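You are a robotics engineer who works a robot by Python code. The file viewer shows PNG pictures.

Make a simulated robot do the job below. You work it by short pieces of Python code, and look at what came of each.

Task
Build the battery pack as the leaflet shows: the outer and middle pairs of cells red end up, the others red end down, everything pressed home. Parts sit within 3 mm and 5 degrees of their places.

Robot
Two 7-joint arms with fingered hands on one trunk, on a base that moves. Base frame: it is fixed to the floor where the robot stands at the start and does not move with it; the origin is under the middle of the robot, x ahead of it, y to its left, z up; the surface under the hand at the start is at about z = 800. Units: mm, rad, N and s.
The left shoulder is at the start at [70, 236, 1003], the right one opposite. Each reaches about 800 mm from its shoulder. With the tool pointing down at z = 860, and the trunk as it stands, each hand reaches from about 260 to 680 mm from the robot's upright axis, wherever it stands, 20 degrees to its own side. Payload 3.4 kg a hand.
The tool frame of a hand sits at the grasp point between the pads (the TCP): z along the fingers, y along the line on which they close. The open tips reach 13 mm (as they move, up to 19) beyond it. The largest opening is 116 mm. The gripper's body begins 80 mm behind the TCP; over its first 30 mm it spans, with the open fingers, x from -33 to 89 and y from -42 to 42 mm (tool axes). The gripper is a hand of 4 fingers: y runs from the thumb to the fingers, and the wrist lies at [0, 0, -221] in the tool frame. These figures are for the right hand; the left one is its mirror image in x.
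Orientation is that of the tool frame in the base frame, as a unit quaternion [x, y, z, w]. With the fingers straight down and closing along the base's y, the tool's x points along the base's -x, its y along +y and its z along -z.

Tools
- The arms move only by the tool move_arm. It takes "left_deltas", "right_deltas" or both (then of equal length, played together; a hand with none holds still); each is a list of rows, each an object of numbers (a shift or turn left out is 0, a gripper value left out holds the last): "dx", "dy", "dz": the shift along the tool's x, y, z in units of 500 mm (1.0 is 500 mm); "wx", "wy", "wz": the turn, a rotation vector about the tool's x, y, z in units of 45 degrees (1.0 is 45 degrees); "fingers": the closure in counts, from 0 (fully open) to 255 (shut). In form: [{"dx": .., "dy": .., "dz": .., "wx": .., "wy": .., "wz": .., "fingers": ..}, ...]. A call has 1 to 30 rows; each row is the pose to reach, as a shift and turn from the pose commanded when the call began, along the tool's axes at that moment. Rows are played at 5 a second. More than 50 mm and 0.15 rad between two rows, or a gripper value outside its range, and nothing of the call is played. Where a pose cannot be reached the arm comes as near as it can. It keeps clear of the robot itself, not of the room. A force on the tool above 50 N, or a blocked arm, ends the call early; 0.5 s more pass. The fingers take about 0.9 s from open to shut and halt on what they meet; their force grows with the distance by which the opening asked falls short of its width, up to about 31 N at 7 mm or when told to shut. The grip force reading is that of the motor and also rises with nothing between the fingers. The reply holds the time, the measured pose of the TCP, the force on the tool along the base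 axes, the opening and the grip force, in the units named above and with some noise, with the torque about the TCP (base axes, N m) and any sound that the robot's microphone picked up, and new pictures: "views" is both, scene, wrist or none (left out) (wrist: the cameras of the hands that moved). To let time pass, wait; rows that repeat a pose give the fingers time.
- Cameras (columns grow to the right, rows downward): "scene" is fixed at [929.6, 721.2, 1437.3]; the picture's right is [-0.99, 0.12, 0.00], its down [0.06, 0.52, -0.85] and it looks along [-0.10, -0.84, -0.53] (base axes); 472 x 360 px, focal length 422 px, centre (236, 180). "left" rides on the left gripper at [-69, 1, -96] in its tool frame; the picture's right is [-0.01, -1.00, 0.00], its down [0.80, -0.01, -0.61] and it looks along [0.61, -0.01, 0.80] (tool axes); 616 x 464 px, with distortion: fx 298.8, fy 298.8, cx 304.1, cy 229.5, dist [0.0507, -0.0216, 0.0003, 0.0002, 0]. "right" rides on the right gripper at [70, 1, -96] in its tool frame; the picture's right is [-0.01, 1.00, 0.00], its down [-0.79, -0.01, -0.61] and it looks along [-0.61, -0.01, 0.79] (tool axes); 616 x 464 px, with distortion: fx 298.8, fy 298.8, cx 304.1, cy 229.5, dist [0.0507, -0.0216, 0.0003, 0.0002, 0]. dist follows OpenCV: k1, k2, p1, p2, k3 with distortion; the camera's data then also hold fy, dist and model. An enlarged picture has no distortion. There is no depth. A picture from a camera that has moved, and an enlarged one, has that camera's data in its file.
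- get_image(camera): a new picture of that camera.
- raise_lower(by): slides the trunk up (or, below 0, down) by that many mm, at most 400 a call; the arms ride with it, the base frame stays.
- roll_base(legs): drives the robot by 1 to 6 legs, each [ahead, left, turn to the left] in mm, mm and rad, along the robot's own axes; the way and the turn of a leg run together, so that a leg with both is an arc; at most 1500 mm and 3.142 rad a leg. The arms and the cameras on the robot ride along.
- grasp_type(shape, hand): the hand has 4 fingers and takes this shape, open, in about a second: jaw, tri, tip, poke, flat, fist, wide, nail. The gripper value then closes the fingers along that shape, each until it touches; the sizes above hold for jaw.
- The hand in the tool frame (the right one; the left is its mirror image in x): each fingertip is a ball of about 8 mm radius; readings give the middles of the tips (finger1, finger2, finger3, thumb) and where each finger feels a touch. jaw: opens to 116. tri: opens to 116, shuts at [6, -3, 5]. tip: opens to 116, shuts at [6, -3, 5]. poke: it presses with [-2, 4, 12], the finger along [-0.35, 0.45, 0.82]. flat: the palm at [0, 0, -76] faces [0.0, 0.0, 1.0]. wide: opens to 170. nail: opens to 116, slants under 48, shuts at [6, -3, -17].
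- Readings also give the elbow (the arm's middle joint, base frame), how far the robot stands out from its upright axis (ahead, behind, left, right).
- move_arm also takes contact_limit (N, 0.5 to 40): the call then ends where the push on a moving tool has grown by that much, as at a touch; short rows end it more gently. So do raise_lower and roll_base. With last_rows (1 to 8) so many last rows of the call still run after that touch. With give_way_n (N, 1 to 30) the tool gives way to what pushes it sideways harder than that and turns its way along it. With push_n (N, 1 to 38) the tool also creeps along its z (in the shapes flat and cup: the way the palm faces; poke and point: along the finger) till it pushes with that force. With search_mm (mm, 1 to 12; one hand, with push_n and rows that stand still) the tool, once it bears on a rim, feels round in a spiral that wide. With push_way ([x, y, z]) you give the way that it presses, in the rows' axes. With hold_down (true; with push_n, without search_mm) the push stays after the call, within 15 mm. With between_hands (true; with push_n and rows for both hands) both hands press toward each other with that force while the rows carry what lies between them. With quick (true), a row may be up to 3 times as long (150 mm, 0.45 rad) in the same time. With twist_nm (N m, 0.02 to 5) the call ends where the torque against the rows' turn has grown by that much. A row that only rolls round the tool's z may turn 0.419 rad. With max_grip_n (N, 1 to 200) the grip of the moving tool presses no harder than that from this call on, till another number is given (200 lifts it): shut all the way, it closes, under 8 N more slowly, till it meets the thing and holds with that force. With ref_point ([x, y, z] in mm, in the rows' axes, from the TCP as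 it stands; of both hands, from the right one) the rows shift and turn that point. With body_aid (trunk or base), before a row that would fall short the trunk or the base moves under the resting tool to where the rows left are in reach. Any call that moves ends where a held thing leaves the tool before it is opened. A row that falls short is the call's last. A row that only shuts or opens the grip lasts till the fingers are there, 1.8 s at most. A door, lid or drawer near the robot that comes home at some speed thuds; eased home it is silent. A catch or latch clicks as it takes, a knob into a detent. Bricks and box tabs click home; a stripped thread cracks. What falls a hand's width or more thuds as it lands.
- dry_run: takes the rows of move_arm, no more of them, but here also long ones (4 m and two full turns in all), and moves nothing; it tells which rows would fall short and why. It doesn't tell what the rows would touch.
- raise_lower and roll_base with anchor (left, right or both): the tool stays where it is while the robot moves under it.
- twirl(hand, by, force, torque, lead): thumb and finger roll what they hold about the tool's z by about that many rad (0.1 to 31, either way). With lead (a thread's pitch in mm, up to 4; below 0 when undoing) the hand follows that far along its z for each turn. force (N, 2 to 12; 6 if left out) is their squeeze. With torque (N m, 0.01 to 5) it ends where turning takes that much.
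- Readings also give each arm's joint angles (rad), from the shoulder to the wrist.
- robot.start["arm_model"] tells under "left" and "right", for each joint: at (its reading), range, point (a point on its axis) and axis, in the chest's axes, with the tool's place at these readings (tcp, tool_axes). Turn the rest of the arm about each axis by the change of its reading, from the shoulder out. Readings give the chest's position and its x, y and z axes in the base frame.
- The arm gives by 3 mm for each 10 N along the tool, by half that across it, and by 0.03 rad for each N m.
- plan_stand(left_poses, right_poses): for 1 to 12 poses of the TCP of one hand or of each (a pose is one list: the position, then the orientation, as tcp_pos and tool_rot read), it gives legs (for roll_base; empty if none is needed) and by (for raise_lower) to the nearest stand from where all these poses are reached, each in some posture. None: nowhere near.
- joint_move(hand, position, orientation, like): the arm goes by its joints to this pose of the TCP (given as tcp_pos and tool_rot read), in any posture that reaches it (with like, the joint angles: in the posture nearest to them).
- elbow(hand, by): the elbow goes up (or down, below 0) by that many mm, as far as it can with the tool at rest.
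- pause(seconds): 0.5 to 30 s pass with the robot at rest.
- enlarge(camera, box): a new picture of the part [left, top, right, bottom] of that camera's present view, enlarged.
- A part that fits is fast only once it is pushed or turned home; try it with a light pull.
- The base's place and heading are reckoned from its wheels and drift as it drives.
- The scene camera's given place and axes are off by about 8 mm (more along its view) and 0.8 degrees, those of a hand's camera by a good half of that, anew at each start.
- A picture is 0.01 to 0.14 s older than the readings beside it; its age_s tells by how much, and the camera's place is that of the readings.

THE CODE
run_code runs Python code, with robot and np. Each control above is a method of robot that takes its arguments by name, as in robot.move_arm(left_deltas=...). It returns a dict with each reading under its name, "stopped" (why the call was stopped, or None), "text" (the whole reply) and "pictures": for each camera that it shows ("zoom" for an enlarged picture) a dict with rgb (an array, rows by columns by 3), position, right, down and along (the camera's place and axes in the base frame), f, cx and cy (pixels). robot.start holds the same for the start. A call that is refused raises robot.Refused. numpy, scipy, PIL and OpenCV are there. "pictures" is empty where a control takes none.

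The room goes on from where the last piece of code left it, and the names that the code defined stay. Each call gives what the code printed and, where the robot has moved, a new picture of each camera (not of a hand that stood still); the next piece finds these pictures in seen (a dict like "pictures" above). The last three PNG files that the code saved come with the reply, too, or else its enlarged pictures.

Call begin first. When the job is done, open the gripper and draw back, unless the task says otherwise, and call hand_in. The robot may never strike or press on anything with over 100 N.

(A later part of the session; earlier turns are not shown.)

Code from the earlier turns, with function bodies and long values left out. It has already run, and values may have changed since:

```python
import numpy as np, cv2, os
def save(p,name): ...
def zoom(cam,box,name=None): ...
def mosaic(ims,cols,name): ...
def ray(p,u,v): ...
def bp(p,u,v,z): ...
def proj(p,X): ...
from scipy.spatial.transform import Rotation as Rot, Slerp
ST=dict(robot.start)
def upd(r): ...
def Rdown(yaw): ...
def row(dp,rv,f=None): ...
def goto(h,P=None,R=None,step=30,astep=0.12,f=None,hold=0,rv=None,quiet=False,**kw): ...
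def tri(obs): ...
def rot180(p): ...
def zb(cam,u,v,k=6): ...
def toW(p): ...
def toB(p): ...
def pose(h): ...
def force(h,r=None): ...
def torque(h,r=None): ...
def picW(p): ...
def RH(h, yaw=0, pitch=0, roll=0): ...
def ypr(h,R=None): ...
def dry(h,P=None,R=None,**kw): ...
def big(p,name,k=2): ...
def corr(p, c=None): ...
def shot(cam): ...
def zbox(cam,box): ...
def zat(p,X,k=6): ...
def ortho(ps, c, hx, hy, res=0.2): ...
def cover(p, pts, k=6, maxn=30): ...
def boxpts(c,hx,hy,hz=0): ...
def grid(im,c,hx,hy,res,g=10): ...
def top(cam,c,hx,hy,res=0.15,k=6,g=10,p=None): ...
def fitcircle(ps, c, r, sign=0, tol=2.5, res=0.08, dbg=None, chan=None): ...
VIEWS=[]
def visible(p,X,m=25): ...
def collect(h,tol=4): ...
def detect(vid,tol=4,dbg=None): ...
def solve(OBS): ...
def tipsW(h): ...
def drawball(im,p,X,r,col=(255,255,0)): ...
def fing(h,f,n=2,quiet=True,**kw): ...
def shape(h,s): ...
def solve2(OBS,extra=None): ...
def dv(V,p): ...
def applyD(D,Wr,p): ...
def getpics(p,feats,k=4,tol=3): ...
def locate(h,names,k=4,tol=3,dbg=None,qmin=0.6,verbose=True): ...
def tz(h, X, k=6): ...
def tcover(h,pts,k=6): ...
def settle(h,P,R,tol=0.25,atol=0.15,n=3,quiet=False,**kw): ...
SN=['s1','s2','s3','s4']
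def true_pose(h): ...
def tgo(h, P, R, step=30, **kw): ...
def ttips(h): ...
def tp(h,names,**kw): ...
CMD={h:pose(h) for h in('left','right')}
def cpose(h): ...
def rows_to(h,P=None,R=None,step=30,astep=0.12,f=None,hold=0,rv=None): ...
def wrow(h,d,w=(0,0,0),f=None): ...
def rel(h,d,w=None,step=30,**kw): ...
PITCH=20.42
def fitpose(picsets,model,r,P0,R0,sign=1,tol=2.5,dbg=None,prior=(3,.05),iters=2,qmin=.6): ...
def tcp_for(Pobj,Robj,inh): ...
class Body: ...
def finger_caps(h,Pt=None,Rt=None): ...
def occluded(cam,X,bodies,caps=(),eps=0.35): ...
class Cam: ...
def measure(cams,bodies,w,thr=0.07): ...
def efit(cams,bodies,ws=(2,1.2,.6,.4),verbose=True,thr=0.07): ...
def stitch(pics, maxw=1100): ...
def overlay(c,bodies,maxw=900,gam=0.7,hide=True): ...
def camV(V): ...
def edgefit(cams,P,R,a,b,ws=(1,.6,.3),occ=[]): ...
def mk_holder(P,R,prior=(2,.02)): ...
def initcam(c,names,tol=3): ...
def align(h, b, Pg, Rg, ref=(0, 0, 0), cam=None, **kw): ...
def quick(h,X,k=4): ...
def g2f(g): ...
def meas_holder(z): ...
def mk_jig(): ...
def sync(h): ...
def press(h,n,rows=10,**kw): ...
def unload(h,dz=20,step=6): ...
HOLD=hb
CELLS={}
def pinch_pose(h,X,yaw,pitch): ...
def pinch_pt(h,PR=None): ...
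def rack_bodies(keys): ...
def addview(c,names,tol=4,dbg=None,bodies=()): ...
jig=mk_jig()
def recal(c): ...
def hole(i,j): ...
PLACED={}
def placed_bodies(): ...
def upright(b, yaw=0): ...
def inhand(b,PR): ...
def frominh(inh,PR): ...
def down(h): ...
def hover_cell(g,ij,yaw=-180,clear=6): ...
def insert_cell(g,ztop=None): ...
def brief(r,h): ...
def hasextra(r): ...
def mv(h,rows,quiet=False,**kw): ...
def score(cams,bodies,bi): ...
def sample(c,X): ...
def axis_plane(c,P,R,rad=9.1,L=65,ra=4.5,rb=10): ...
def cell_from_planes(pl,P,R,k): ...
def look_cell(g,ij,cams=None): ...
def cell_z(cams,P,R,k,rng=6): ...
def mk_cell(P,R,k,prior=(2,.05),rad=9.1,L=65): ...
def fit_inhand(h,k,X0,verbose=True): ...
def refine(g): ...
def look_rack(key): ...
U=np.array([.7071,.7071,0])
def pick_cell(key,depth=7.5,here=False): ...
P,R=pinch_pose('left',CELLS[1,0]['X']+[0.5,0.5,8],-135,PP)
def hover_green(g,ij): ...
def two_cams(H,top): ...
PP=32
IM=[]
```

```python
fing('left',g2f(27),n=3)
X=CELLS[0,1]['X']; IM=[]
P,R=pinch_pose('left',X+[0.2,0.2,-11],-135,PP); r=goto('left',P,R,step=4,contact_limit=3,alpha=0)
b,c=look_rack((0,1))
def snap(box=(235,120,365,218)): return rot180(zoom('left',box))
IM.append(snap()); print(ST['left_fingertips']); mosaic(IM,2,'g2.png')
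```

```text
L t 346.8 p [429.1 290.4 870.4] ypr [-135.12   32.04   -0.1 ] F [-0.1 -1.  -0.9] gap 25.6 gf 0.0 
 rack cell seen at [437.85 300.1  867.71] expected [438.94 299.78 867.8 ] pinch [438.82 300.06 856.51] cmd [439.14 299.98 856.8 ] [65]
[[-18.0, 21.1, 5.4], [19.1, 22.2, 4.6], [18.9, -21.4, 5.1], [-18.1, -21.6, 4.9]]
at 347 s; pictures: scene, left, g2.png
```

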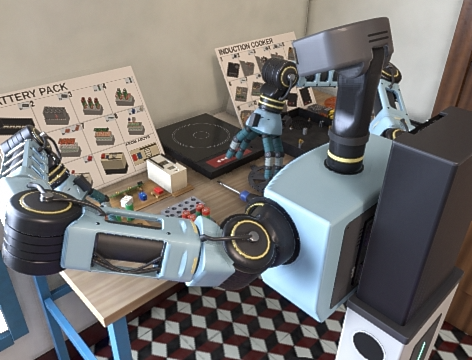

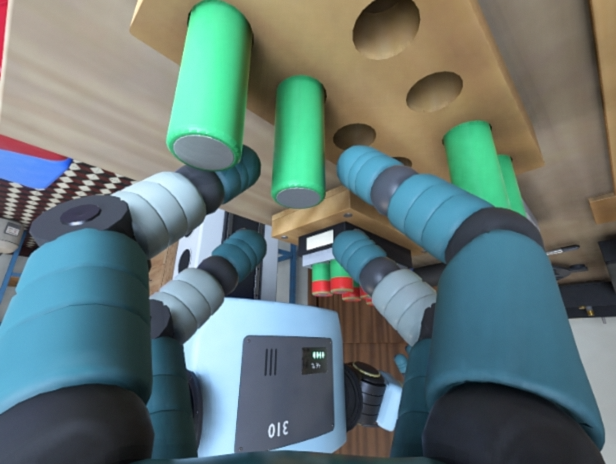

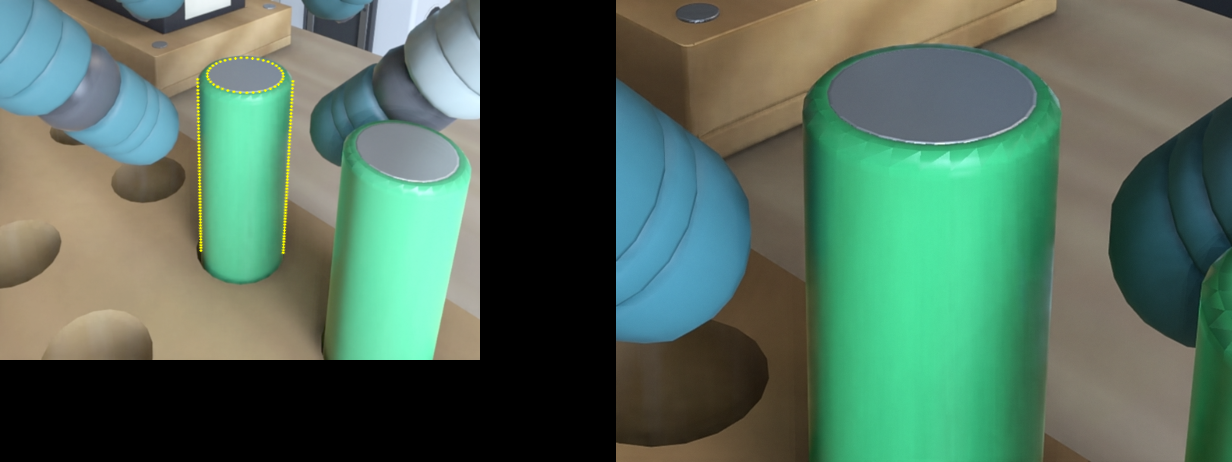

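```python
IM=[]
r=fing('left',255,n=4,max_grip_n=12); print(r.get('left_touch'),r['left_fingertips'],r['left_finger_force']); IM.append(snap())
r=upd(robot.pause(seconds=2)); print(r.get('left_touch'),r['left_finger_force'],force('left')); IM.append(snap())
for i in range(2):
    r=rel('left',[0,0,6],step=2,contact_limit=6); print(r.get('left_touch'),r['left_fingertips']); IM.append(snap())
    if r['stopped']: break
mosaic(IM,2,'g3.png')
```

```text
[[-19.3, 10.0, 4.1], None, None, [-17.9, -7.7, 4.4]] [[-19.6, 14.8, 4.3], [19.5, 4.9, 2.9], [18.7, -5.8, 3.0], [-18.4, -13.2, 4.1]] 11.8
[[-19.4, 10.3, 4.4], None, None, [-18.3, -8.0, 3.8]] 12.2 [-0.3  0.1  0.8]
   L t 351.9 p [428.7 291.  876.6] ypr [-135.24   31.9    -0.07] F [-0.8 -0.4 -0.1] gap 10.6 gf 12.0 
[[-18.9, 10.6, 4.4], None, None, [-17.6, -7.6, 4.4]] [[-19.6, 14.8, 4.3], [19.5, 4.9, 2.9], [18.7, -5.8, 3.0], [-18.4, -13.2, 4.1]]
   L t 352.8 p [429.3 290.8 882.7] ypr [-135.12   32.04   -0.1 ] F [-0.3 -1.4 -0.4] gap 10.6 gf 12.1 
[[-19.1, 9.3, 4.4], None, None, [-18.2, -7.0, 4.1]] [[-19.6, 14.8, 4.3], [19.5, 4.9, 2.9], [18.7, -5.8, 3.0], [-18.4, -13.2, 4.1]]
at 353 s; pictures: scene, left, g3.png
```

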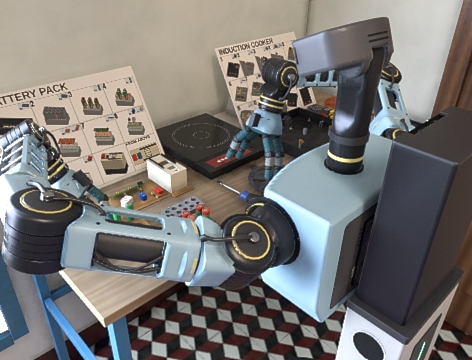

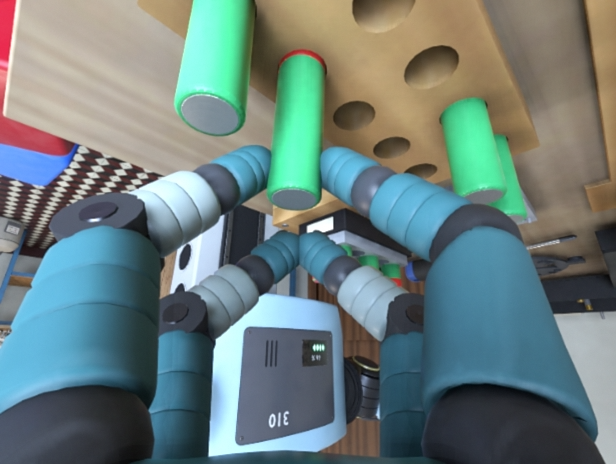

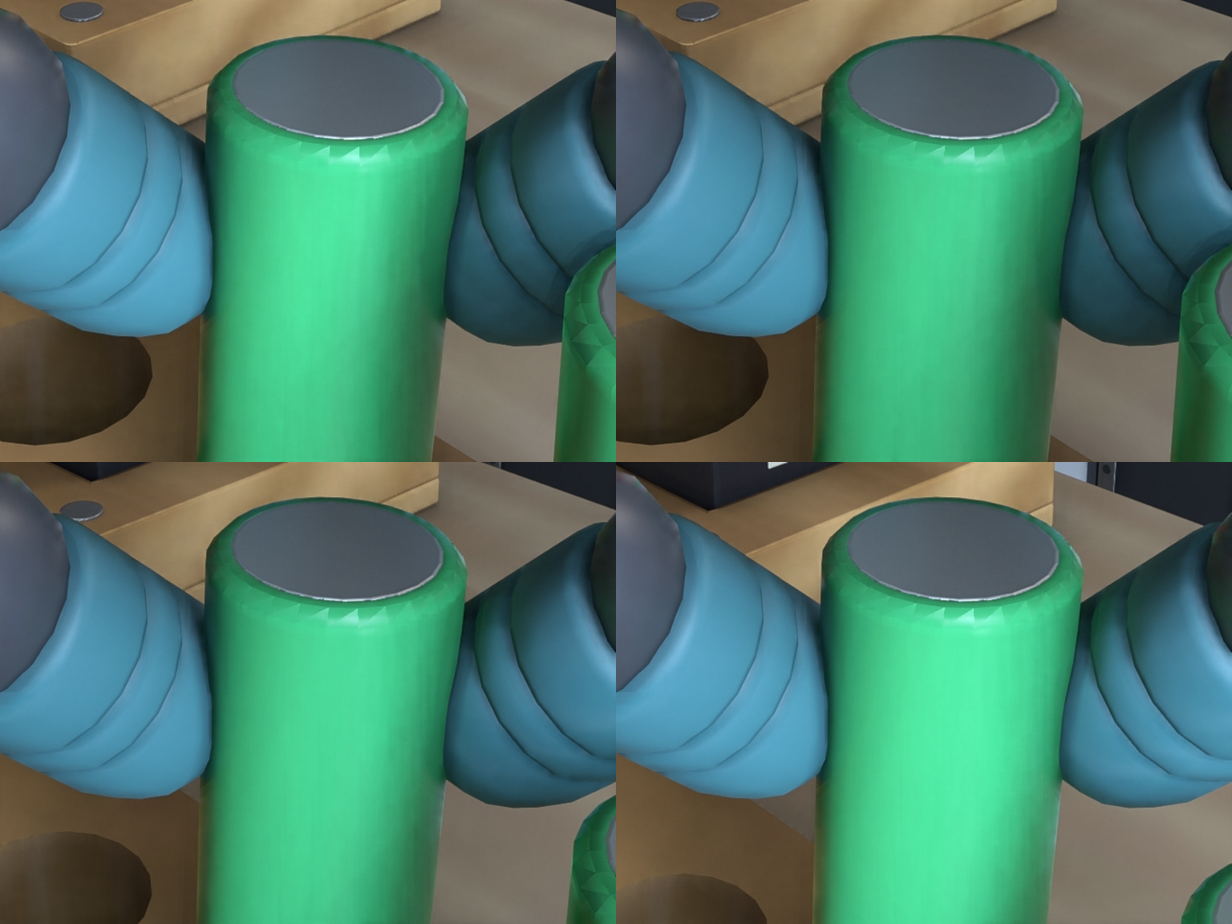

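```python
def finish_pick(key,depth):
    v=CELLS.pop(key); X0=pinch_pt('left',pose('left'))+[0,0,depth]
    b,c=fit_inhand('left',v['k'],X0); IM.append(overlay(c,[b],480))
    return dict(k=v['k'],inh=inhand(b,(c.P0,c.R0)),R=upright(b)*c.R0,depth=depth)
IM=[]
try:
    r=rel('left',[0,0,14],step=3,contact_limit=6); assert not r['stopped']
    r=rel('left',[0,0,55],step=15); assert not r['stopped']
    g=finish_pick((0,1),11); hover_green(g,(1,0))
finally:
    if IM: mosaic(IM,3,'g4.png')
```

```text
L t 354.3 p [427.3 291.2 896.8] ypr [-135.1    31.79   -0.12] F [-0.1  0.1  0. ] gap 10.6 gf 12.2 
   L t 355.6 p [428.8 292.1 950.5] ypr [-135.1    31.79   -0.12] F [ 0.3 -1.1 -0.9] gap 10.6 gf 12.4 
 in hand: top-pinch [-0.39  0.44 13.6 ] tilt [ 1.63  1.45 -0.  ]
 score [89, 66] bottom offset [ 0.49 -0.43 29.63] tilt [-0.33 -0.41  0.  ] top-pinch [ 0.42  0.49 11.02]
  align: shift [-0.97  0.82 -0.73] turn [-0.33 -0.41  0.  ]
 score [87, 62] bottom offset [0.4  0.34 5.94] tilt [ 0.07 -0.09  0.  ] top-pinch [ 0.94  2.15 10.86]
at 361 s; pictures: scene, left, g4.png
```

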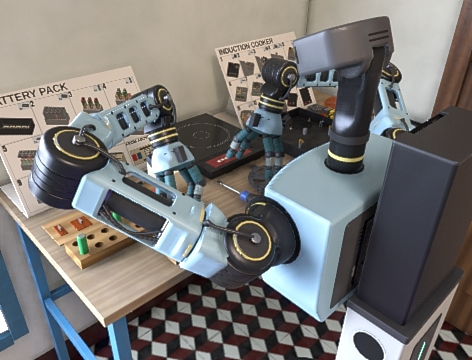

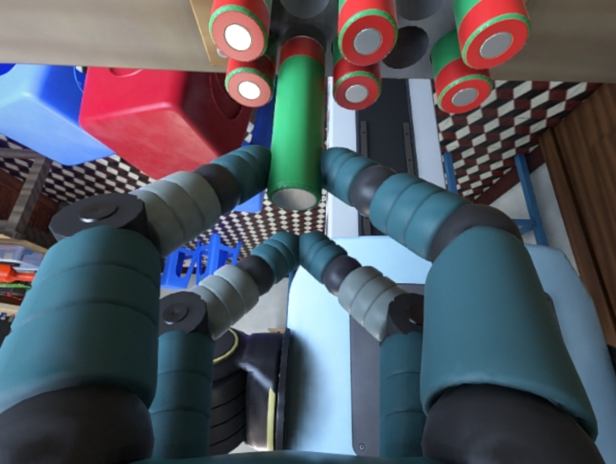

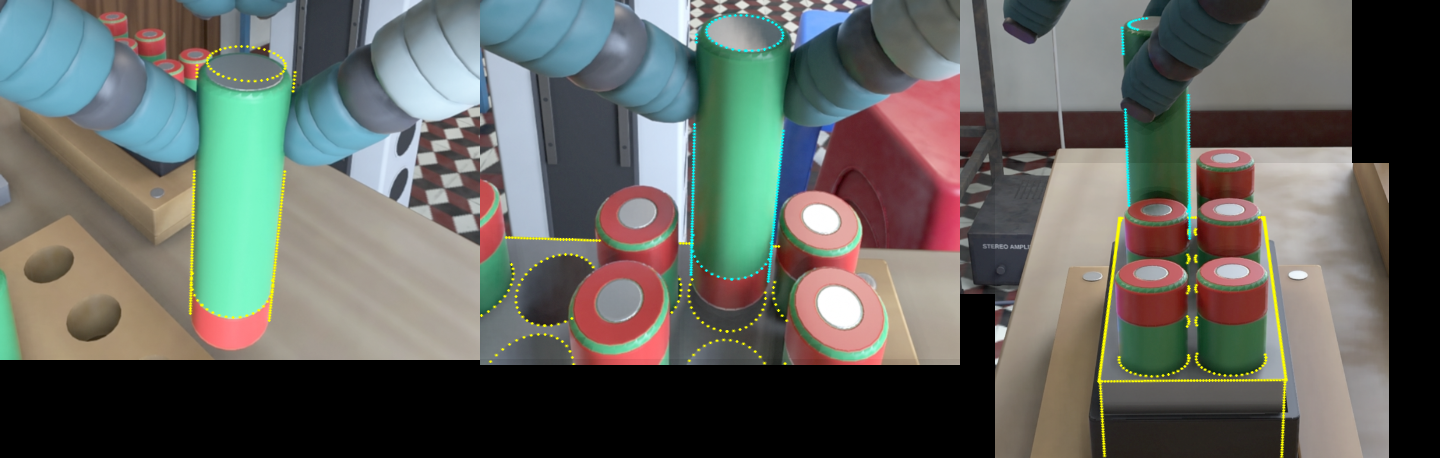

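```python
IM=[]
try:
    insert_cell(g,ztop=897)
    IM.append(quick('left',hole(1,0)+[0,0,25],2.2))
finally:
    if IM: mosaic(IM,3,'g5.png')
```

```text
align: shift [-0.51 -0.43 -2.97] turn [ 0.07 -0.09 -0.  ]
 cell top at release 897.3 F [-0.28 -0.04 -0.8 ]
at 368 s; pictures: scene, left, g5.png
```

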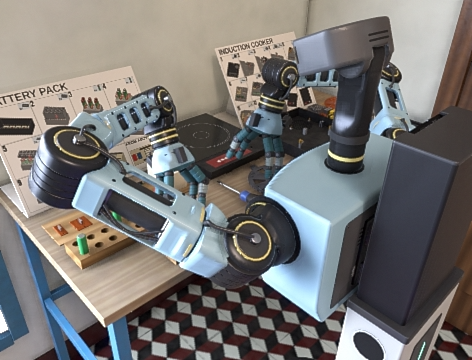

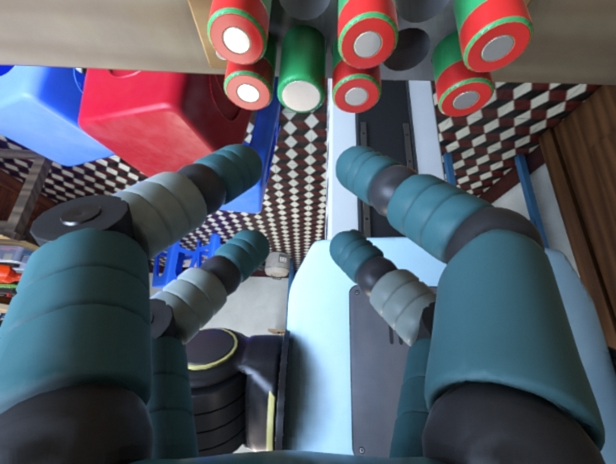

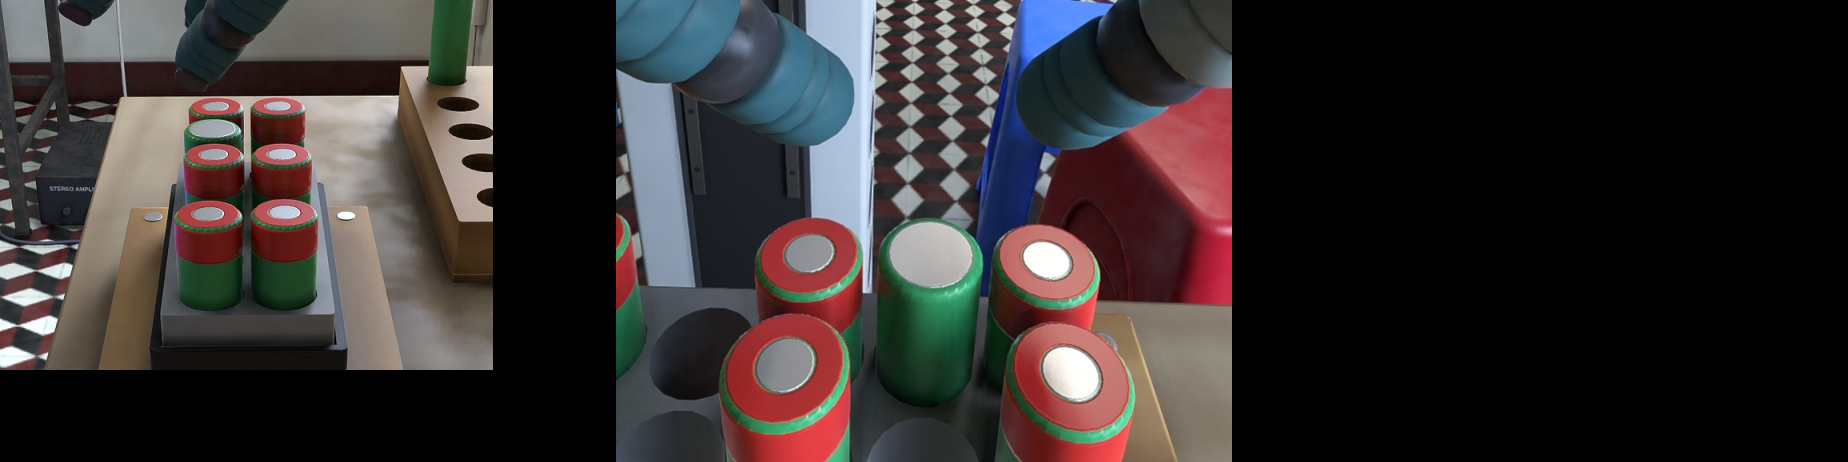

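```python
def pick_cell(key,depth=11):
    v=CELLS[key]; X=v['X']+U*.2
    p=pinch_pt('left')
    if p[2]<903: rel('left',[0,0,905-p[2]],quiet=True)
    P,R=pinch_pose('left',X+[0,0,38],-135,PP); goto('left',P,R,f=g2f(27),quiet=True)
    rel('left',[0,0,-24],step=12,quiet=True)
    P,R=pinch_pose('left',X-[0,0,depth],-135,PP)
    r=goto('left',P,R,step=4,contact_limit=3,quiet=True,alpha=0)
    if r['stopped']: raise Exception('touched on the way down')
    for it in range(6):
        off=pinch_pt('left',pose('left'))-(X-[0,0,depth]); print(' pinch offset (reading)',off,'along %.2f'%(off@U))
        if abs(off@U)<.7 and np.abs(off).max()<1.5: break
        rel('left',[0,0,2],quiet=True,alpha=0); rel('left',np.array([0,0,-2])-.3*off,quiet=True,alpha=0)
    r=fing('left',255,n=4,max_grip_n=12); t=r.get('left_touch'); print(' touch',t)
    if not t or t[0] is None or t[3] is None: raise Exception('no grip')
    for k in range(2):
        r=rel('left',[0,0,13],step=2.2,contact_limit=6,quiet=True,alpha=0)
        if r['stopped']: raise Exception('stuck in rack')
    r=rel('left',[0,0,55],step=15,quiet=True); t=r.get('left_touch')
    if not t or t[0] is None or t[3] is None: raise Exception('lost')
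    return finish_pick(key,depth)
IM=[]
try:
    g=pick_cell((0,0)); hover_green(g,(1,1)); refine(g); insert_cell(g,ztop=max(896,g['b'].P[2]-pinch_pt('left',g['cl'].tcp())[2]+886))
finally:
    if IM: mosaic(IM,4,'g6.png')
```

```text
pinch offset (reading) [ 0.49  0.7  -0.48] along 0.85
 pinch offset (reading) [-0.02  1.08 -0.29] along 0.75
 pinch offset (reading) [ 0.99 -0.67 -0.59] along 0.23
 touch [[-18.3, 10.6, 3.8], None, None, [-18.3, -6.1, 4.4]]
 in hand: top-pinch [-2.45  2.83 12.2 ] tilt [ 1.32  1.14 -0.  ]
 score [87, 72] bottom offset [-0.32 -1.59 31.2 ] tilt [-0.71 -0.75  0.  ] top-pinch [-0.28  2.53 12.25]
  align: shift [-0.56  2.41 -2.34] turn [-0.71 -0.75  0.  ]
 score [87, 57] bottom offset [0.   0.54 5.29] tilt [-0.18 -0.13  0.  ] top-pinch [0.1  0.46 9.4 ]
  align: shift [-0.15 -0.32 -2.32] turn [-0.18 -0.13  0.  ]
 cell top at release 893.5 F [-0.08  0.06  0.4 ]
at 394 s; pictures: scene, left, g6.png
```

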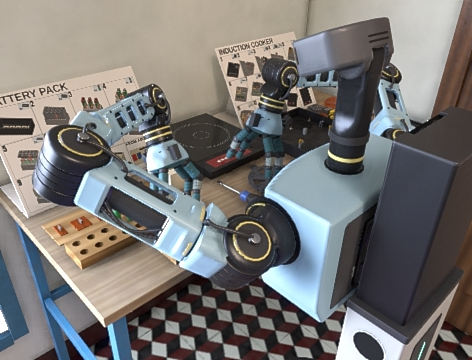

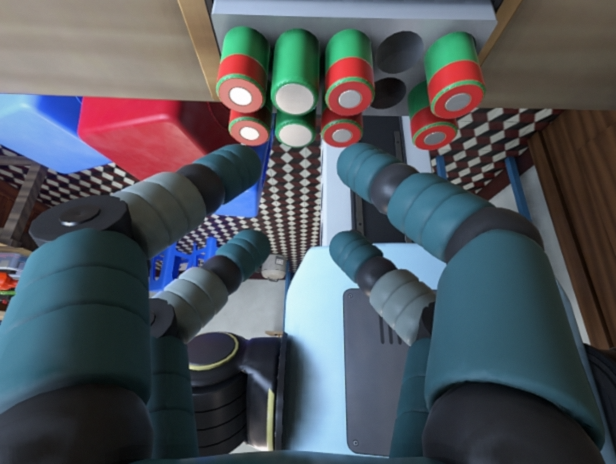

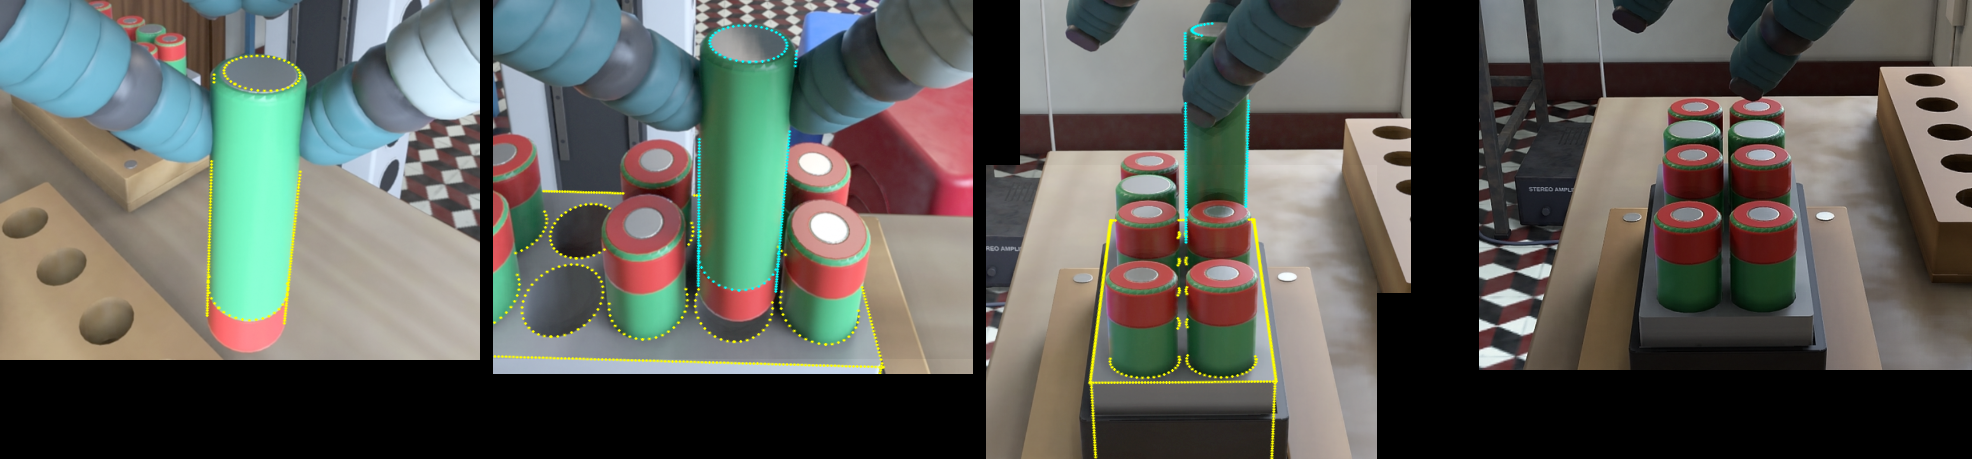

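```python
A=np.array([V['pose'][1].inv().apply(V['p']['nom'][0]-V['pose'][0]) for V in VIEWS if V['h']=='left']); print(A.mean(0),A.std(0))
A=np.array([V['pose'][1].inv().apply(V['p']['nom'][0]-V['pose'][0]) for V in VIEWS if V['h']=='right']); print(A.mean(0),A.std(0))
IM=[]
try:
    for key,ij in(((1,4),(3,0)),((1,3),(3,1))):
        g=pick_cell(key); hover_green(g,ij); refine(g); insert_cell(g,ztop=897.5)
finally:
    if IM: mosaic(IM,4,'g7.png')
```

```text
[-69.2    1.05 -95.4 ] [1.06 0.72 0.93]
[ 69.08   0.56 -96.17] [0.93 0.76 0.84]
 pinch offset (reading) [-1.34 -1.07  1.18] along -1.70
 pinch offset (reading) [ 0.33 -0.31  0.88] along 0.01
 touch [[-19.3, 10.9, 3.1], None, None, [-18.8, -7.2, 3.4]]
 in hand: top-pinch [-2.14  2.43 12.6 ] tilt [ 0.65  0.58 -0.  ]
 score [84, 60] bottom offset [-0.34 -0.64 29.7 ] tilt [ 0.6  -0.21  0.  ] top-pinch [-0.42  3.21 10.9 ]
  align: shift [ 0.09 -0.07 -0.78] turn [ 0.6  -0.21 -0.  ]
 score [81, 53] bottom offset [-0.6  -0.01  4.65] tilt [-0.42  0.13  0.  ] top-pinch [-1.11  1.87  8.89]
  align: shift [ 0.76  0.53 -1.6 ] turn [-0.42  0.13  0.  ]
 cell top at release 897.9 F [-0.64 -0.03 -1.2 ]
 pinch offset (reading) [-2.05 -0.84  0.24] along -2.04
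 pinch offset (reading) [ 0.29 -1.2  -0.66] along -0.64
 touch [[-18.6, 9.1, 5.1], None, None, [-19.1, -8.9, 5.3]]
 in hand: top-pinch [ 0.68 -0.71 12.4 ] tilt [ 0.16  0.15 -0.  ]
 score [83, 80] bottom offset [-0.51  0.48 30.01] tilt [ 0.04 -0.18  0.  ] top-pinch [-0.81 -0.52 12.68]
  align: shift [ 0.3  -0.52 -1.05] turn [ 0.04 -0.18  0.  ]
 score [77, 51] bottom offset [-0.43 -0.22  6.84] tilt [ 0.31 -0.49  0.  ] top-pinch [-0.64  0.32 12.32]
  align: shift [-0.14 -0.14 -3.95] turn [ 0.31 -0.49  0.  ]
 cell top at release 898.0 F [-0.36 -0.48  0.2 ]
at 443 s; pictures: scene, left, g7.png
```

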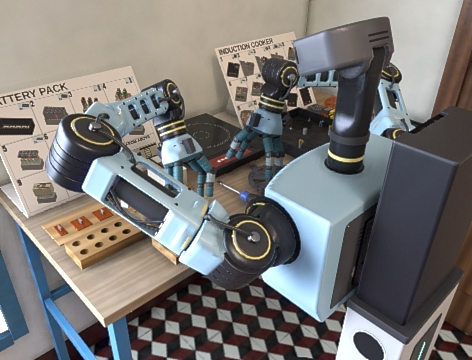

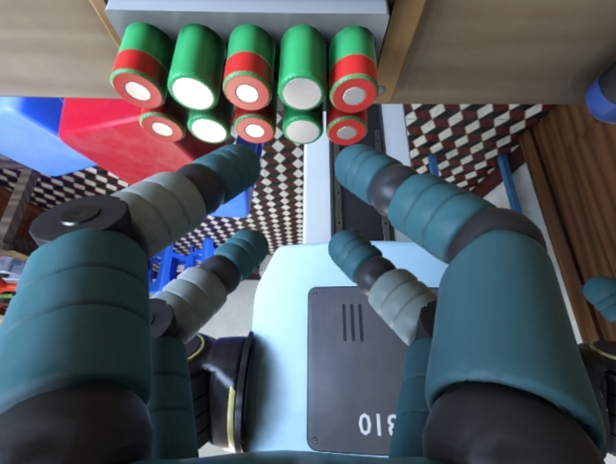

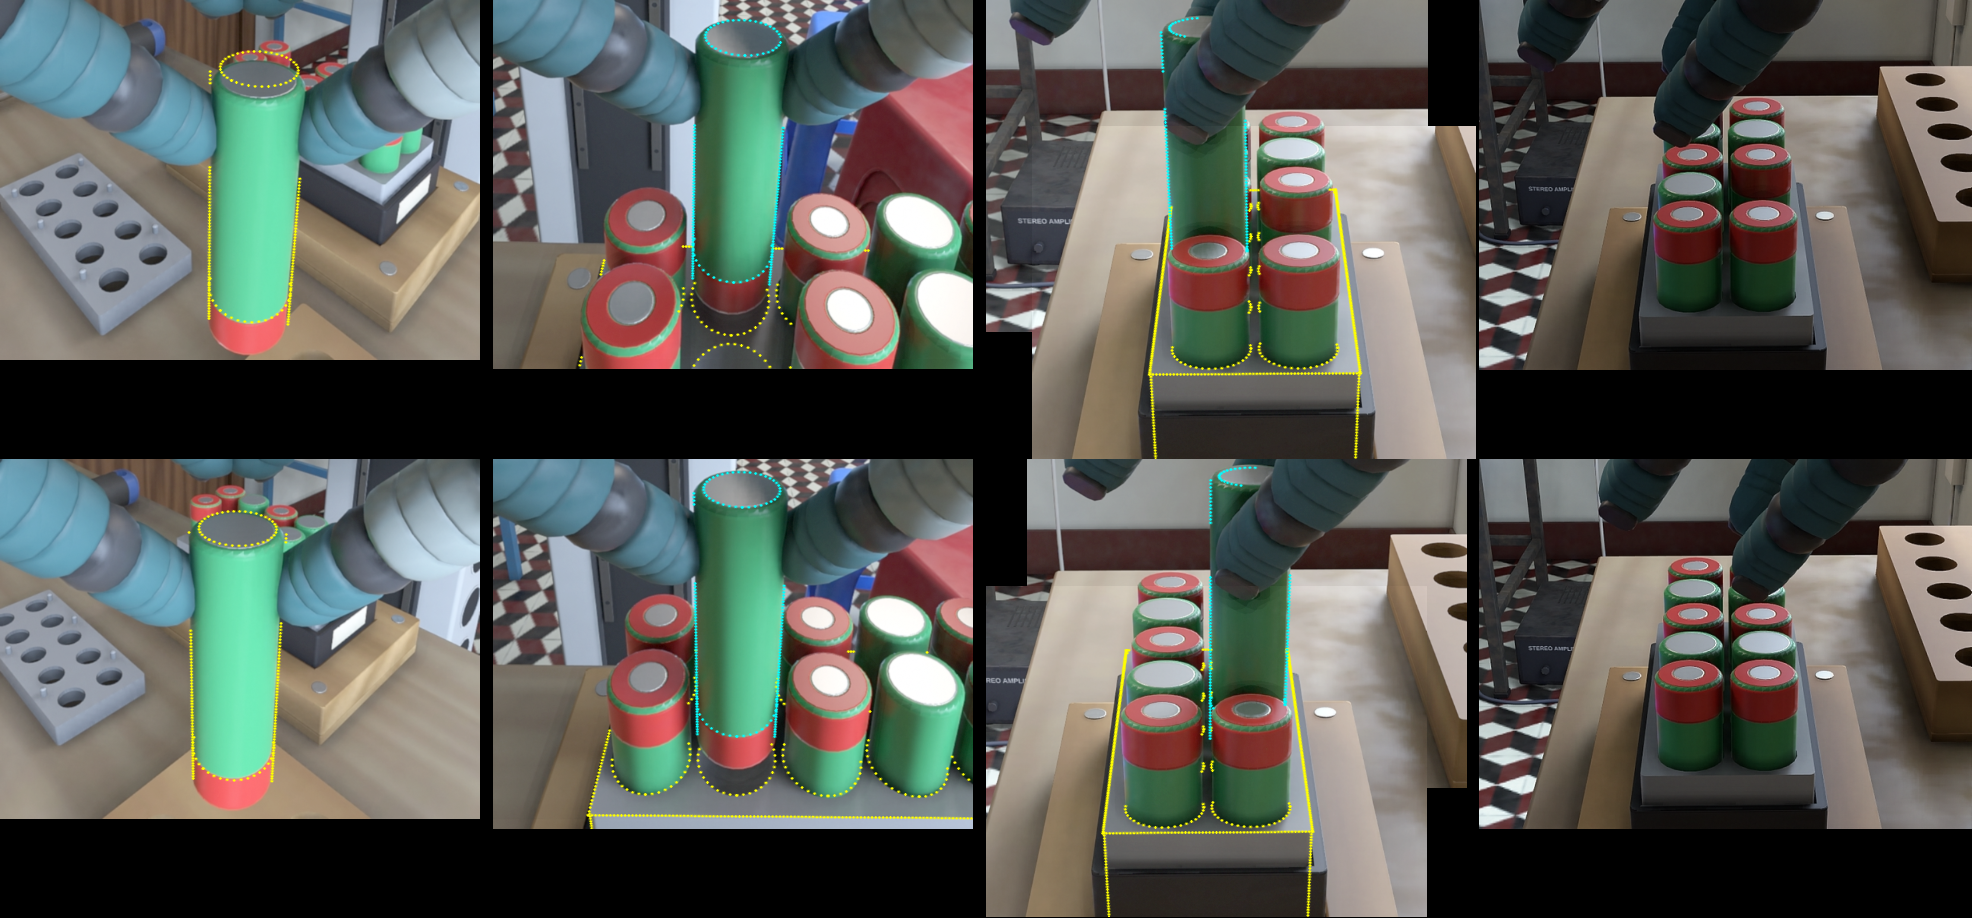

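```python
MOUNT={}
for h in('left','right'):
    VV=[V for V in VIEWS if V['h']==h]
    Rm=Rot.concatenate([V['pose'][1].inv()*Rot.from_matrix(V['p']['nom'][1]) for V in VV]); 
    MOUNT[h]=(np.array([-69.3,1.0,-95.7]) if h=='left' else np.array([69.4,0.8,-95.8]),Rm.mean())
    print(h,np.degrees((Rm*Rm.mean().inv()).as_rotvec()).std(0))
def campose(p):
    R=Rot.from_matrix(p['nom'][1])*MOUNT[p['cam']][1].inv(); return p['nom'][0]-R.apply(MOUNT[p['cam']][0]),R
def _init(s,h,pts,k=5,prior=(.7,.002),p=None):
    s.h=h; s.p=p or shot(h); s.pics=[]; P,R=campose(s.p); s.P0,s.R0=P,R; s.Wr=P+R.apply([0,0,-150]); s.D=np.zeros(6); s.prior=prior
    s.caps=finger_caps('left')+finger_caps('right')
    for q in (pts if isinstance(pts,list) else [pts]): s.pics+=cover(s.p,q,k)
    s.G=[None]*len(s.pics)
Cam.__init__=_init
shape('left','jaw'); sync('left')
goto('left',[343,127,935],RH('left',-90),f=0)
def cells_bodies(prior=(.01,.0001)):
    out=[]
    for (i,j),(k,z) in PLACED.items():
        b=Body('c',hole(i,j)*[1,1,0]+[0,0,z],prior=prior); b.cylinder((0,0),9.1,-30,0,edges=False); out.append(b)
    return out
def where(h):
    c=Cam(h,boxpts([343,127,822],46,75),2.5); hb=mk_holder(HOLD.P,HOLD.R,prior=(.01,.0001)); hb.pts=hb.pts[:0]; hb.tan=hb.tan[:0]
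    efit([c],[jig,hb]+cells_bodies(),ws=(2.5,1.5,.6,.4),verbose=False); return c
c=where('left'); p0=c.tcp()[0]; print('cmd',CMD['left'][0],'read',pose('left')[0],'cam',c.P0,'true',p0); save(overlay(c,[jig]),'w.png')
for d in ([0.3,0,0],[0.3,0,0],[0.3,0,0],[-0.9,0,0],[0,0.5,0],[0,0,-10],[0,0,10],[0,0,-10],[0,0,10]):
    mv('left',[wrow('left',d)],quiet=True,alpha=0); c=where('left'); p1=c.tcp()[0]; print(d,p1-p0,'| true-cmd',p1-CMD['left'][0],'read-cmd',pose('left')[0]-CMD['left'][0],'cam-cmd',c.P0-CMD['left'][0]); p0=p1
```

```text
left [0.1  0.07 0.08]
right [0.06 0.07 0.05]
   L t 447.2 p [343.4 127.5 933.4] ypr [-90.31   0.07  -0.14] F [ 0.  -0.5  0.1] gap 116.0 gf 0.1 
cmd [343.12 127.15 934.52] read [343.4 127.5 933.4] cam [343.63 127.51 933.46] true [343.41 127.51 933.71]
[0.3, 0, 0] [0.25 0.1  0.03] | true-cmd [ 0.24  0.46 -0.78] read-cmd [ 0.1   0.51 -1.02] cam-cmd [ 0.37  0.56 -0.97]
[0.3, 0, 0] [-0.02  0.52 -0.32] | true-cmd [-0.08  0.99 -1.1 ] read-cmd [ 0.12  0.27 -1.92] cam-cmd [-0.92  1.46 -1.45]
[0.3, 0, 0] [ 0.04  0.01 -0.08] | true-cmd [-0.34  0.99 -1.19] read-cmd [-0.18  0.27 -1.92] cam-cmd [-1.24  1.47 -1.46]
[-0.9, 0, 0] [-0.3  -0.13  0.45] | true-cmd [ 0.26  0.87 -0.74] read-cmd [ 0.38  0.15 -1.42] cam-cmd [-0.68  1.34 -0.95]
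[0, 0.5, 0] [ 0.11  0.45 -0.18] | true-cmd [ 0.37  0.82 -0.92] read-cmd [ 0.6   0.11 -1.72] cam-cmd [-0.45  1.3  -1.25]
[0, 0, -10] [ -0.01  -0.37 -10.17] | true-cmd [ 0.36  0.46 -1.09] read-cmd [-0.17  0.42 -1.92] cam-cmd [ 0.64 -0.26 -2.52]
[0, 0, 10] [-0.88  0.14  9.89] | true-cmd [-0.52  0.59 -1.2 ] read-cmd [-1.18  0.05 -1.02] cam-cmd [-0.66 -0.2  -0.56]
[0, 0, -10] [-0.02 -0.09 -9.47] | true-cmd [-0.55  0.5  -0.68] read-cmd [-1.24 -0.53 -1.42] cam-cmd [-1.16  0.55 -1.45]
[0, 0, 10] [0.78 0.26 9.72] | true-cmd [ 0.23  0.76 -0.96] read-cmd [-0.17  0.42 -1.22] cam-cmd [ 0.78  1.42 -1.1 ]
at 452 s; pictures: scene, left, w.png
```

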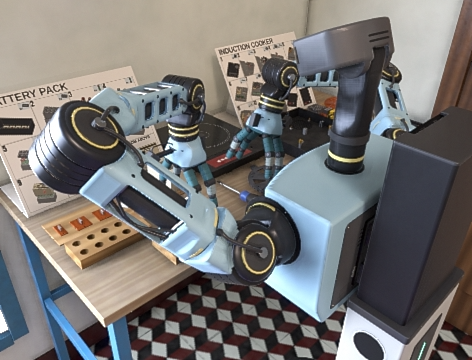

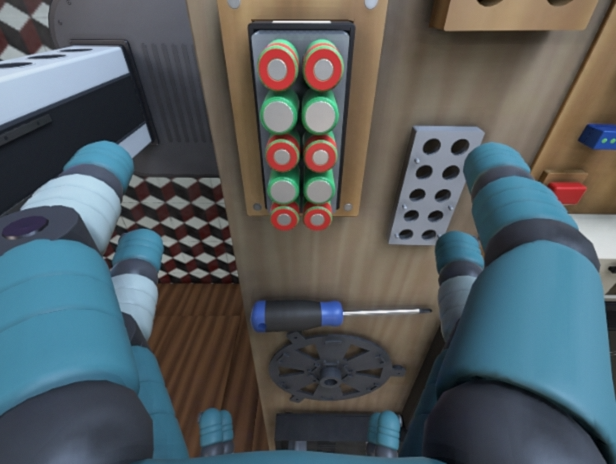

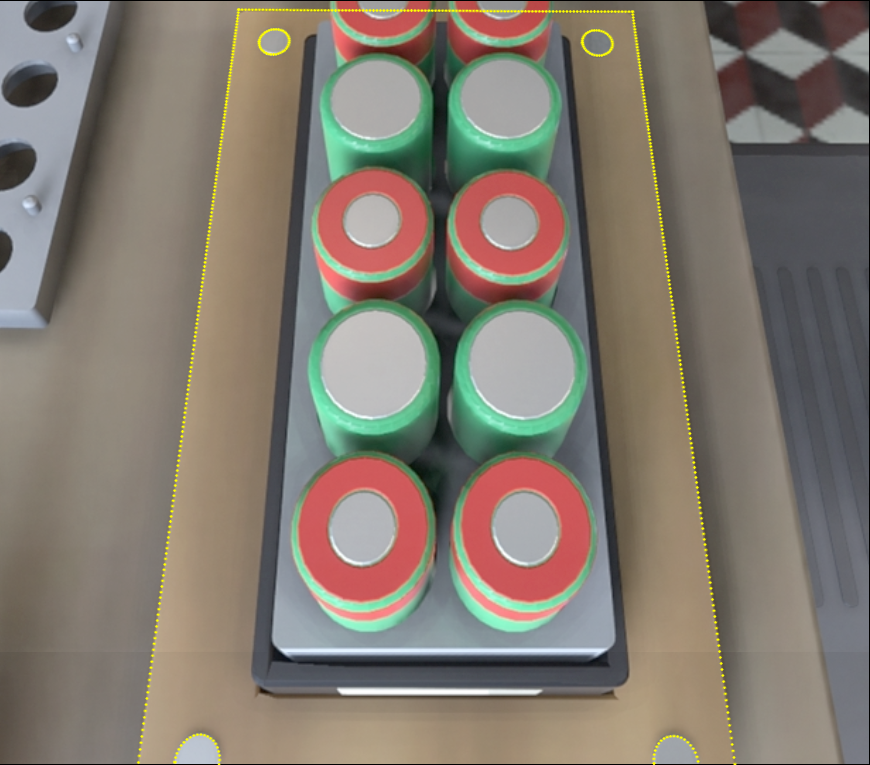

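```python
for i in range(5):
    c0=(hole(i,0)+hole(i,1))/2
    P,R=pinch_pose('left',[c0[0],c0[1]-2,873+11+6],-90,25)
    goto('left',P,R,f=g2f(4),quiet=True)
    r=rel('left',[0,0,-10],step=1.2,contact_limit=2.5,quiet=True); z0=pinch_pt('left',pose('left'))[2]
    r=mv('left',[row([0,0,0],[0,0,0])]*10,push_n=24,push_way=down('left'),quiet=True)
    print(i,'touch at %.1f, pressed %.1f'%(z0,pinch_pt('left',pose('left'))[2]),force('left'),r.get('left_touch'))
    r=robot.move_arm(left_deltas=rows_to('left',CMD['left'][0]+[0,0,18],step=6)); upd(r); sync('left')
goto('left',[350,127,935],RH('left',0),f=0)
cl=where('left'); cr=Cam('right',[boxpts([343,127,872],24,54),boxpts([343,60,822],46,8)],6); initcam(cr,SN)
cl2=Cam('left',boxpts([343,127,872],24,54),3,p=cl.p); cl.pics=cl2.pics+cl.pics; cl.G=[None]*len(cl.pics)
bs=[mk_cell(hole(*ij)*[1,1,0]+[0,0,873],Rot.identity(),k,prior=(1,.003),L=24) for ij,(k,z) in sorted(PLACED.items())]
for b,(ij,(k,z)) in zip(bs,sorted(PLACED.items())):
    n=24 if k=='G' else 40; b.pts=b.pts[:n]; b.tan=b.tan[:n]; b.segs=b.segs[:1 if k=='G' else 2]; b.cyl=[]
hb=mk_holder(HOLD.P,HOLD.R,prior=(1,.005)); hb.pts=hb.pts[:-200]; hb.tan=hb.tan[:-200]; hb.segs=hb.segs[:-10]
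efit([cl,cr],[jig,hb]+bs,ws=(1.2,.8,.5,.4),verbose=False); hb.show()
for b,ij in zip(bs,sorted(PLACED)): print(ij,b.P,b.P[:2]-hb.W([(ij[1]-.5)*PITCH,(2-ij[0])*PITCH,0])[:2])
mosaic([overlay(cl,[jig,hb]+bs,900),overlay(cr,[jig,hb]+bs,700)],2,'h1.png')
```

```text
0 touch at 878.6, pressed 865.4 [ 0.67 -2.97 23.2 ] [[-18.9, 17.5, 4.4], None, None, [-19.7, -18.7, 3.6]]
   L t 462.1 p [341.8 129.3 898. ] ypr [-90.03  25.01  -0.06] F [ 0.3 -0.6 -0.3] gap 4.3 gf 0.0 STOP: stopped in row 8 (left hand): the force on the tool changed by as much
1 touch at 885.9, pressed 884.6 [-1.08  0.05 23.8 ] [[-23.6, 10.9, 14.2], None, None, [-22.9, -10.4, 14.0]]
   L t 468.0 p [342.9 109.4 898. ] ypr [-90.08  25.08   0.18] F [-0.1 -0.2  1.5] gap 4.3 gf 0.0 STOP: stopped in row 7 (left hand): the force on the tool changed by as much
2 touch at 885.9, pressed 885.5 [-0.54  0.27 24.1 ] [[-21.9, 11.1, 14.0], None, None, [-23.3, -9.7, 13.8]]
   L t 474.3 p [341.2  88.2 897.2] ypr [-90.02  24.77  -0.1 ] F [-0.6  0.7  1. ] gap 3.7 gf 0.1 STOP: stopped in row 7 (left hand): the force on the tool changed by as much
3 touch at 885.2, pressed 885.0 [-0.23 -0.82 24.5 ] [[-22.9, 10.3, 13.6], None, None, [-24.5, -9.8, 14.2]]
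   L t 481.1 p [342.1  69.  896.5] ypr [-90.29  24.76  -0.04] F [-0.1 -1.   1.2] gap 4.1 gf 0.0 STOP: stopped in row 8 (left hand): the force on the tool changed by as much
4 touch at 884.5, pressed 884.3 [-1.59 -0.82 24.1 ] [[-22.7, 9.2, 12.8], None, None, [-23.6, -11.2, 13.6]]
   L t 488.4 p [350.  127.6 933.1] ypr [-0.06  0.05  0.15] F [-0.8 -0.3  1. ] gap 115.1 gf 0.1 
   init right ['s1', 's2', 's3', 's4'] [-0.01  0.37  0.07]
   holder P [341.49 127.05 848.41] yaw,ry,rx [ 0.22 -0.21 -0.12]
(0, 0) [332.06 167.7  873.78] [ 0.94 -0.15]
(0, 1) [352.59 167.96 873.57] [1.05 0.03]
(1, 0) [331.43 147.13 873.5 ] [ 0.23 -0.3 ]
(1, 1) [352.89 147.98 873.2 ] [1.27 0.47]
(2, 0) [332.02 126.98 873.27] [ 0.74 -0.03]
(2, 1) [352.82 126.83 873.75] [ 1.12 -0.26]
(3, 0) [331.44 106.14 873.11] [ 0.08 -0.45]
(3, 1) [353.45 106.87 873.27] [1.67 0.2 ]
(4, 0) [332.94  86.1  873.64] [ 1.5  -0.08]
(4, 1) [352.83  86.29 873.57] [0.97 0.04]
at 488 s; pictures: scene, left, h1.png
```

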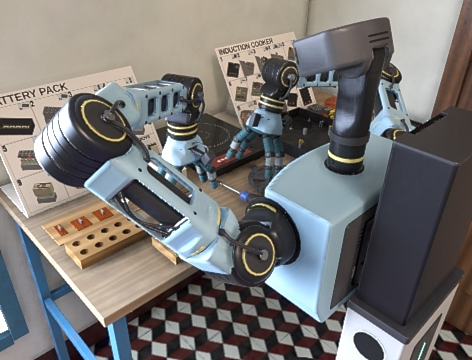

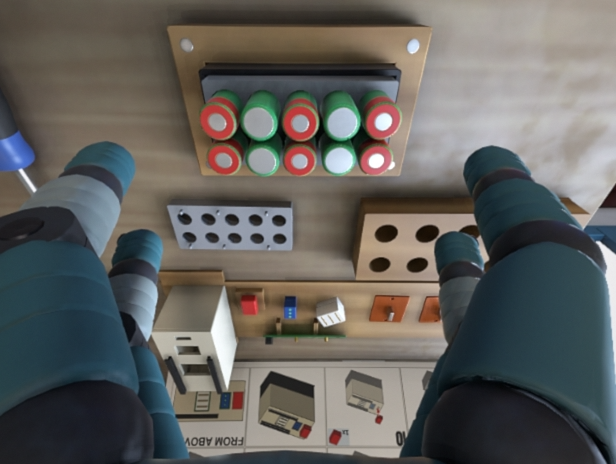

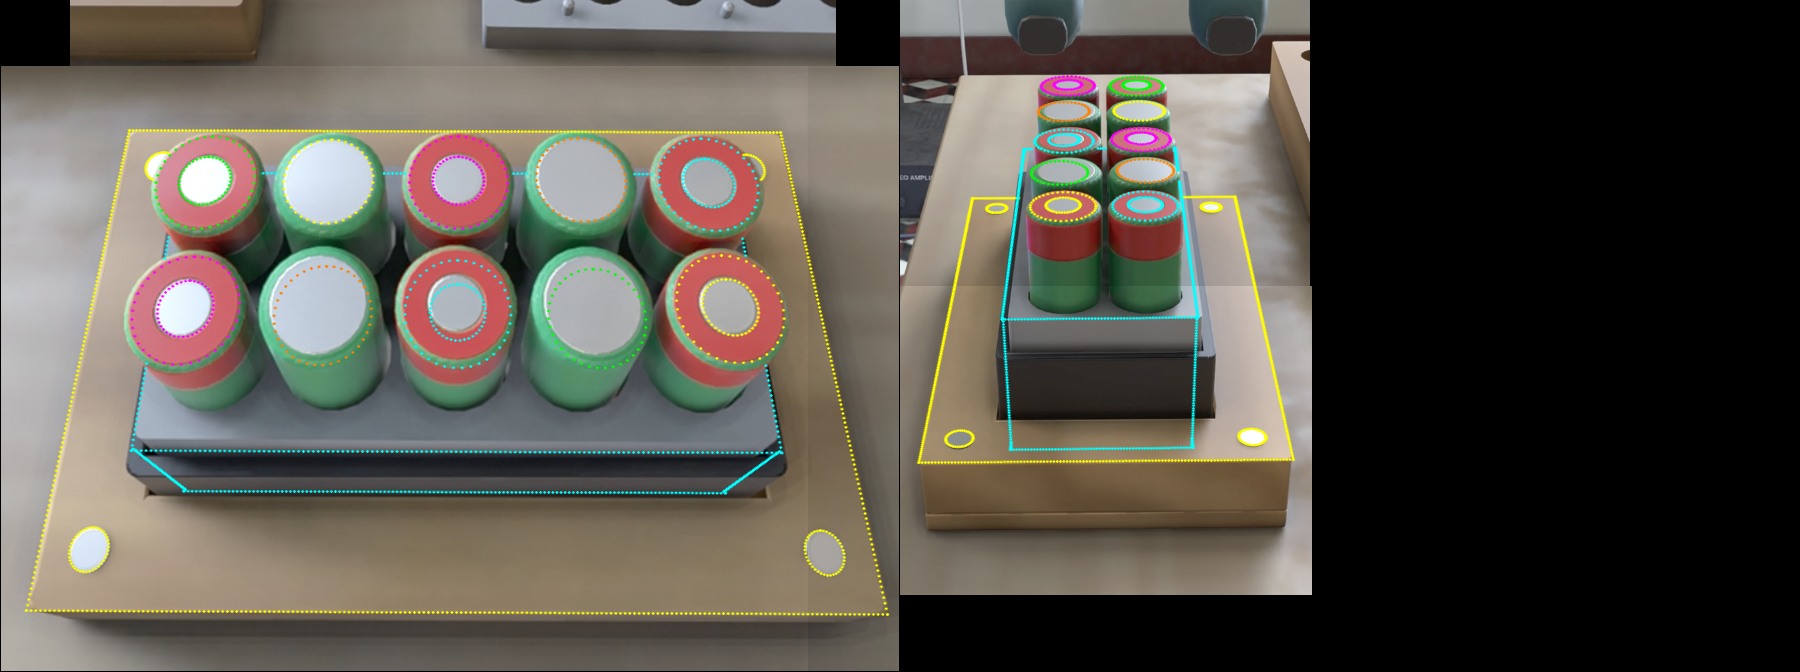

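```python
P,R=pinch_pose('left',[342.7,167.9-2,905],-90,25); goto('left',P,R,f=g2f(4),quiet=True,hold=4)
rel('left',[0,0,-15],quiet=True,step=8)
r=rel('left',[0,0,-10],step=1.2,contact_limit=2.5,quiet=True); z0=pinch_pt('left',pose('left'))[2]
if r['stopped']:
    r=mv('left',[row([0,0,0],[0,0,0])]*10,push_n=24,push_way=down('left'),quiet=True)
    print('touch at %.1f, pressed %.1f'%(z0,pinch_pt('left',pose('left'))[2]),force('left'),r.get('left_touch'))
upd(robot.move_arm(left_deltas=rows_to('left',CMD['left'][0]+[0,0,25],step=6))); sync('left')
goto('left',[450,100,930],RH('left',0),f=0,hold=3)
SP=np.array([440,95,809.])
c1=Cam('left',boxpts(SP,35,62,6),4)
cr=Cam('right',[boxpts(SP,32,58,8),boxpts([343,60,822],46,8)],6); initcam(cr,SN)
save(grid(ortho(c1.all(),SP,35,65,.1),SP,35,65,.1),'s1.png'); save(rot180(stitch(c1.all(),1300)),'s2.png'); save(rot180(stitch(cr.all(),1300)),'s3.png')
```

```text
L t 495.2 p [342.3 150.6 896.9] ypr [-90.16  24.86  -0.1 ] F [ 0.4  0.3 -0.2] gap 3.9 gf 0.0 STOP: stopped in row 7 (left hand): the force on the tool changed by as much
touch at 884.8, pressed 883.7 [-0.74 -0.33 25.2 ] [[-23.1, 9.3, 13.1], None, None, [-24.3, -10.1, 12.9]]
   L t 502.6 p [450.4 101.4 929.5] ypr [-0.06 -0.1   0.2 ] F [-0.5 -0.4  0. ] gap 114.6 gf 0.1 
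   init right ['s3', 's4'] [-0.12  0.43  0.14]
at 503 s; pictures: scene, left, s1.png, s2.png, s3.png
```

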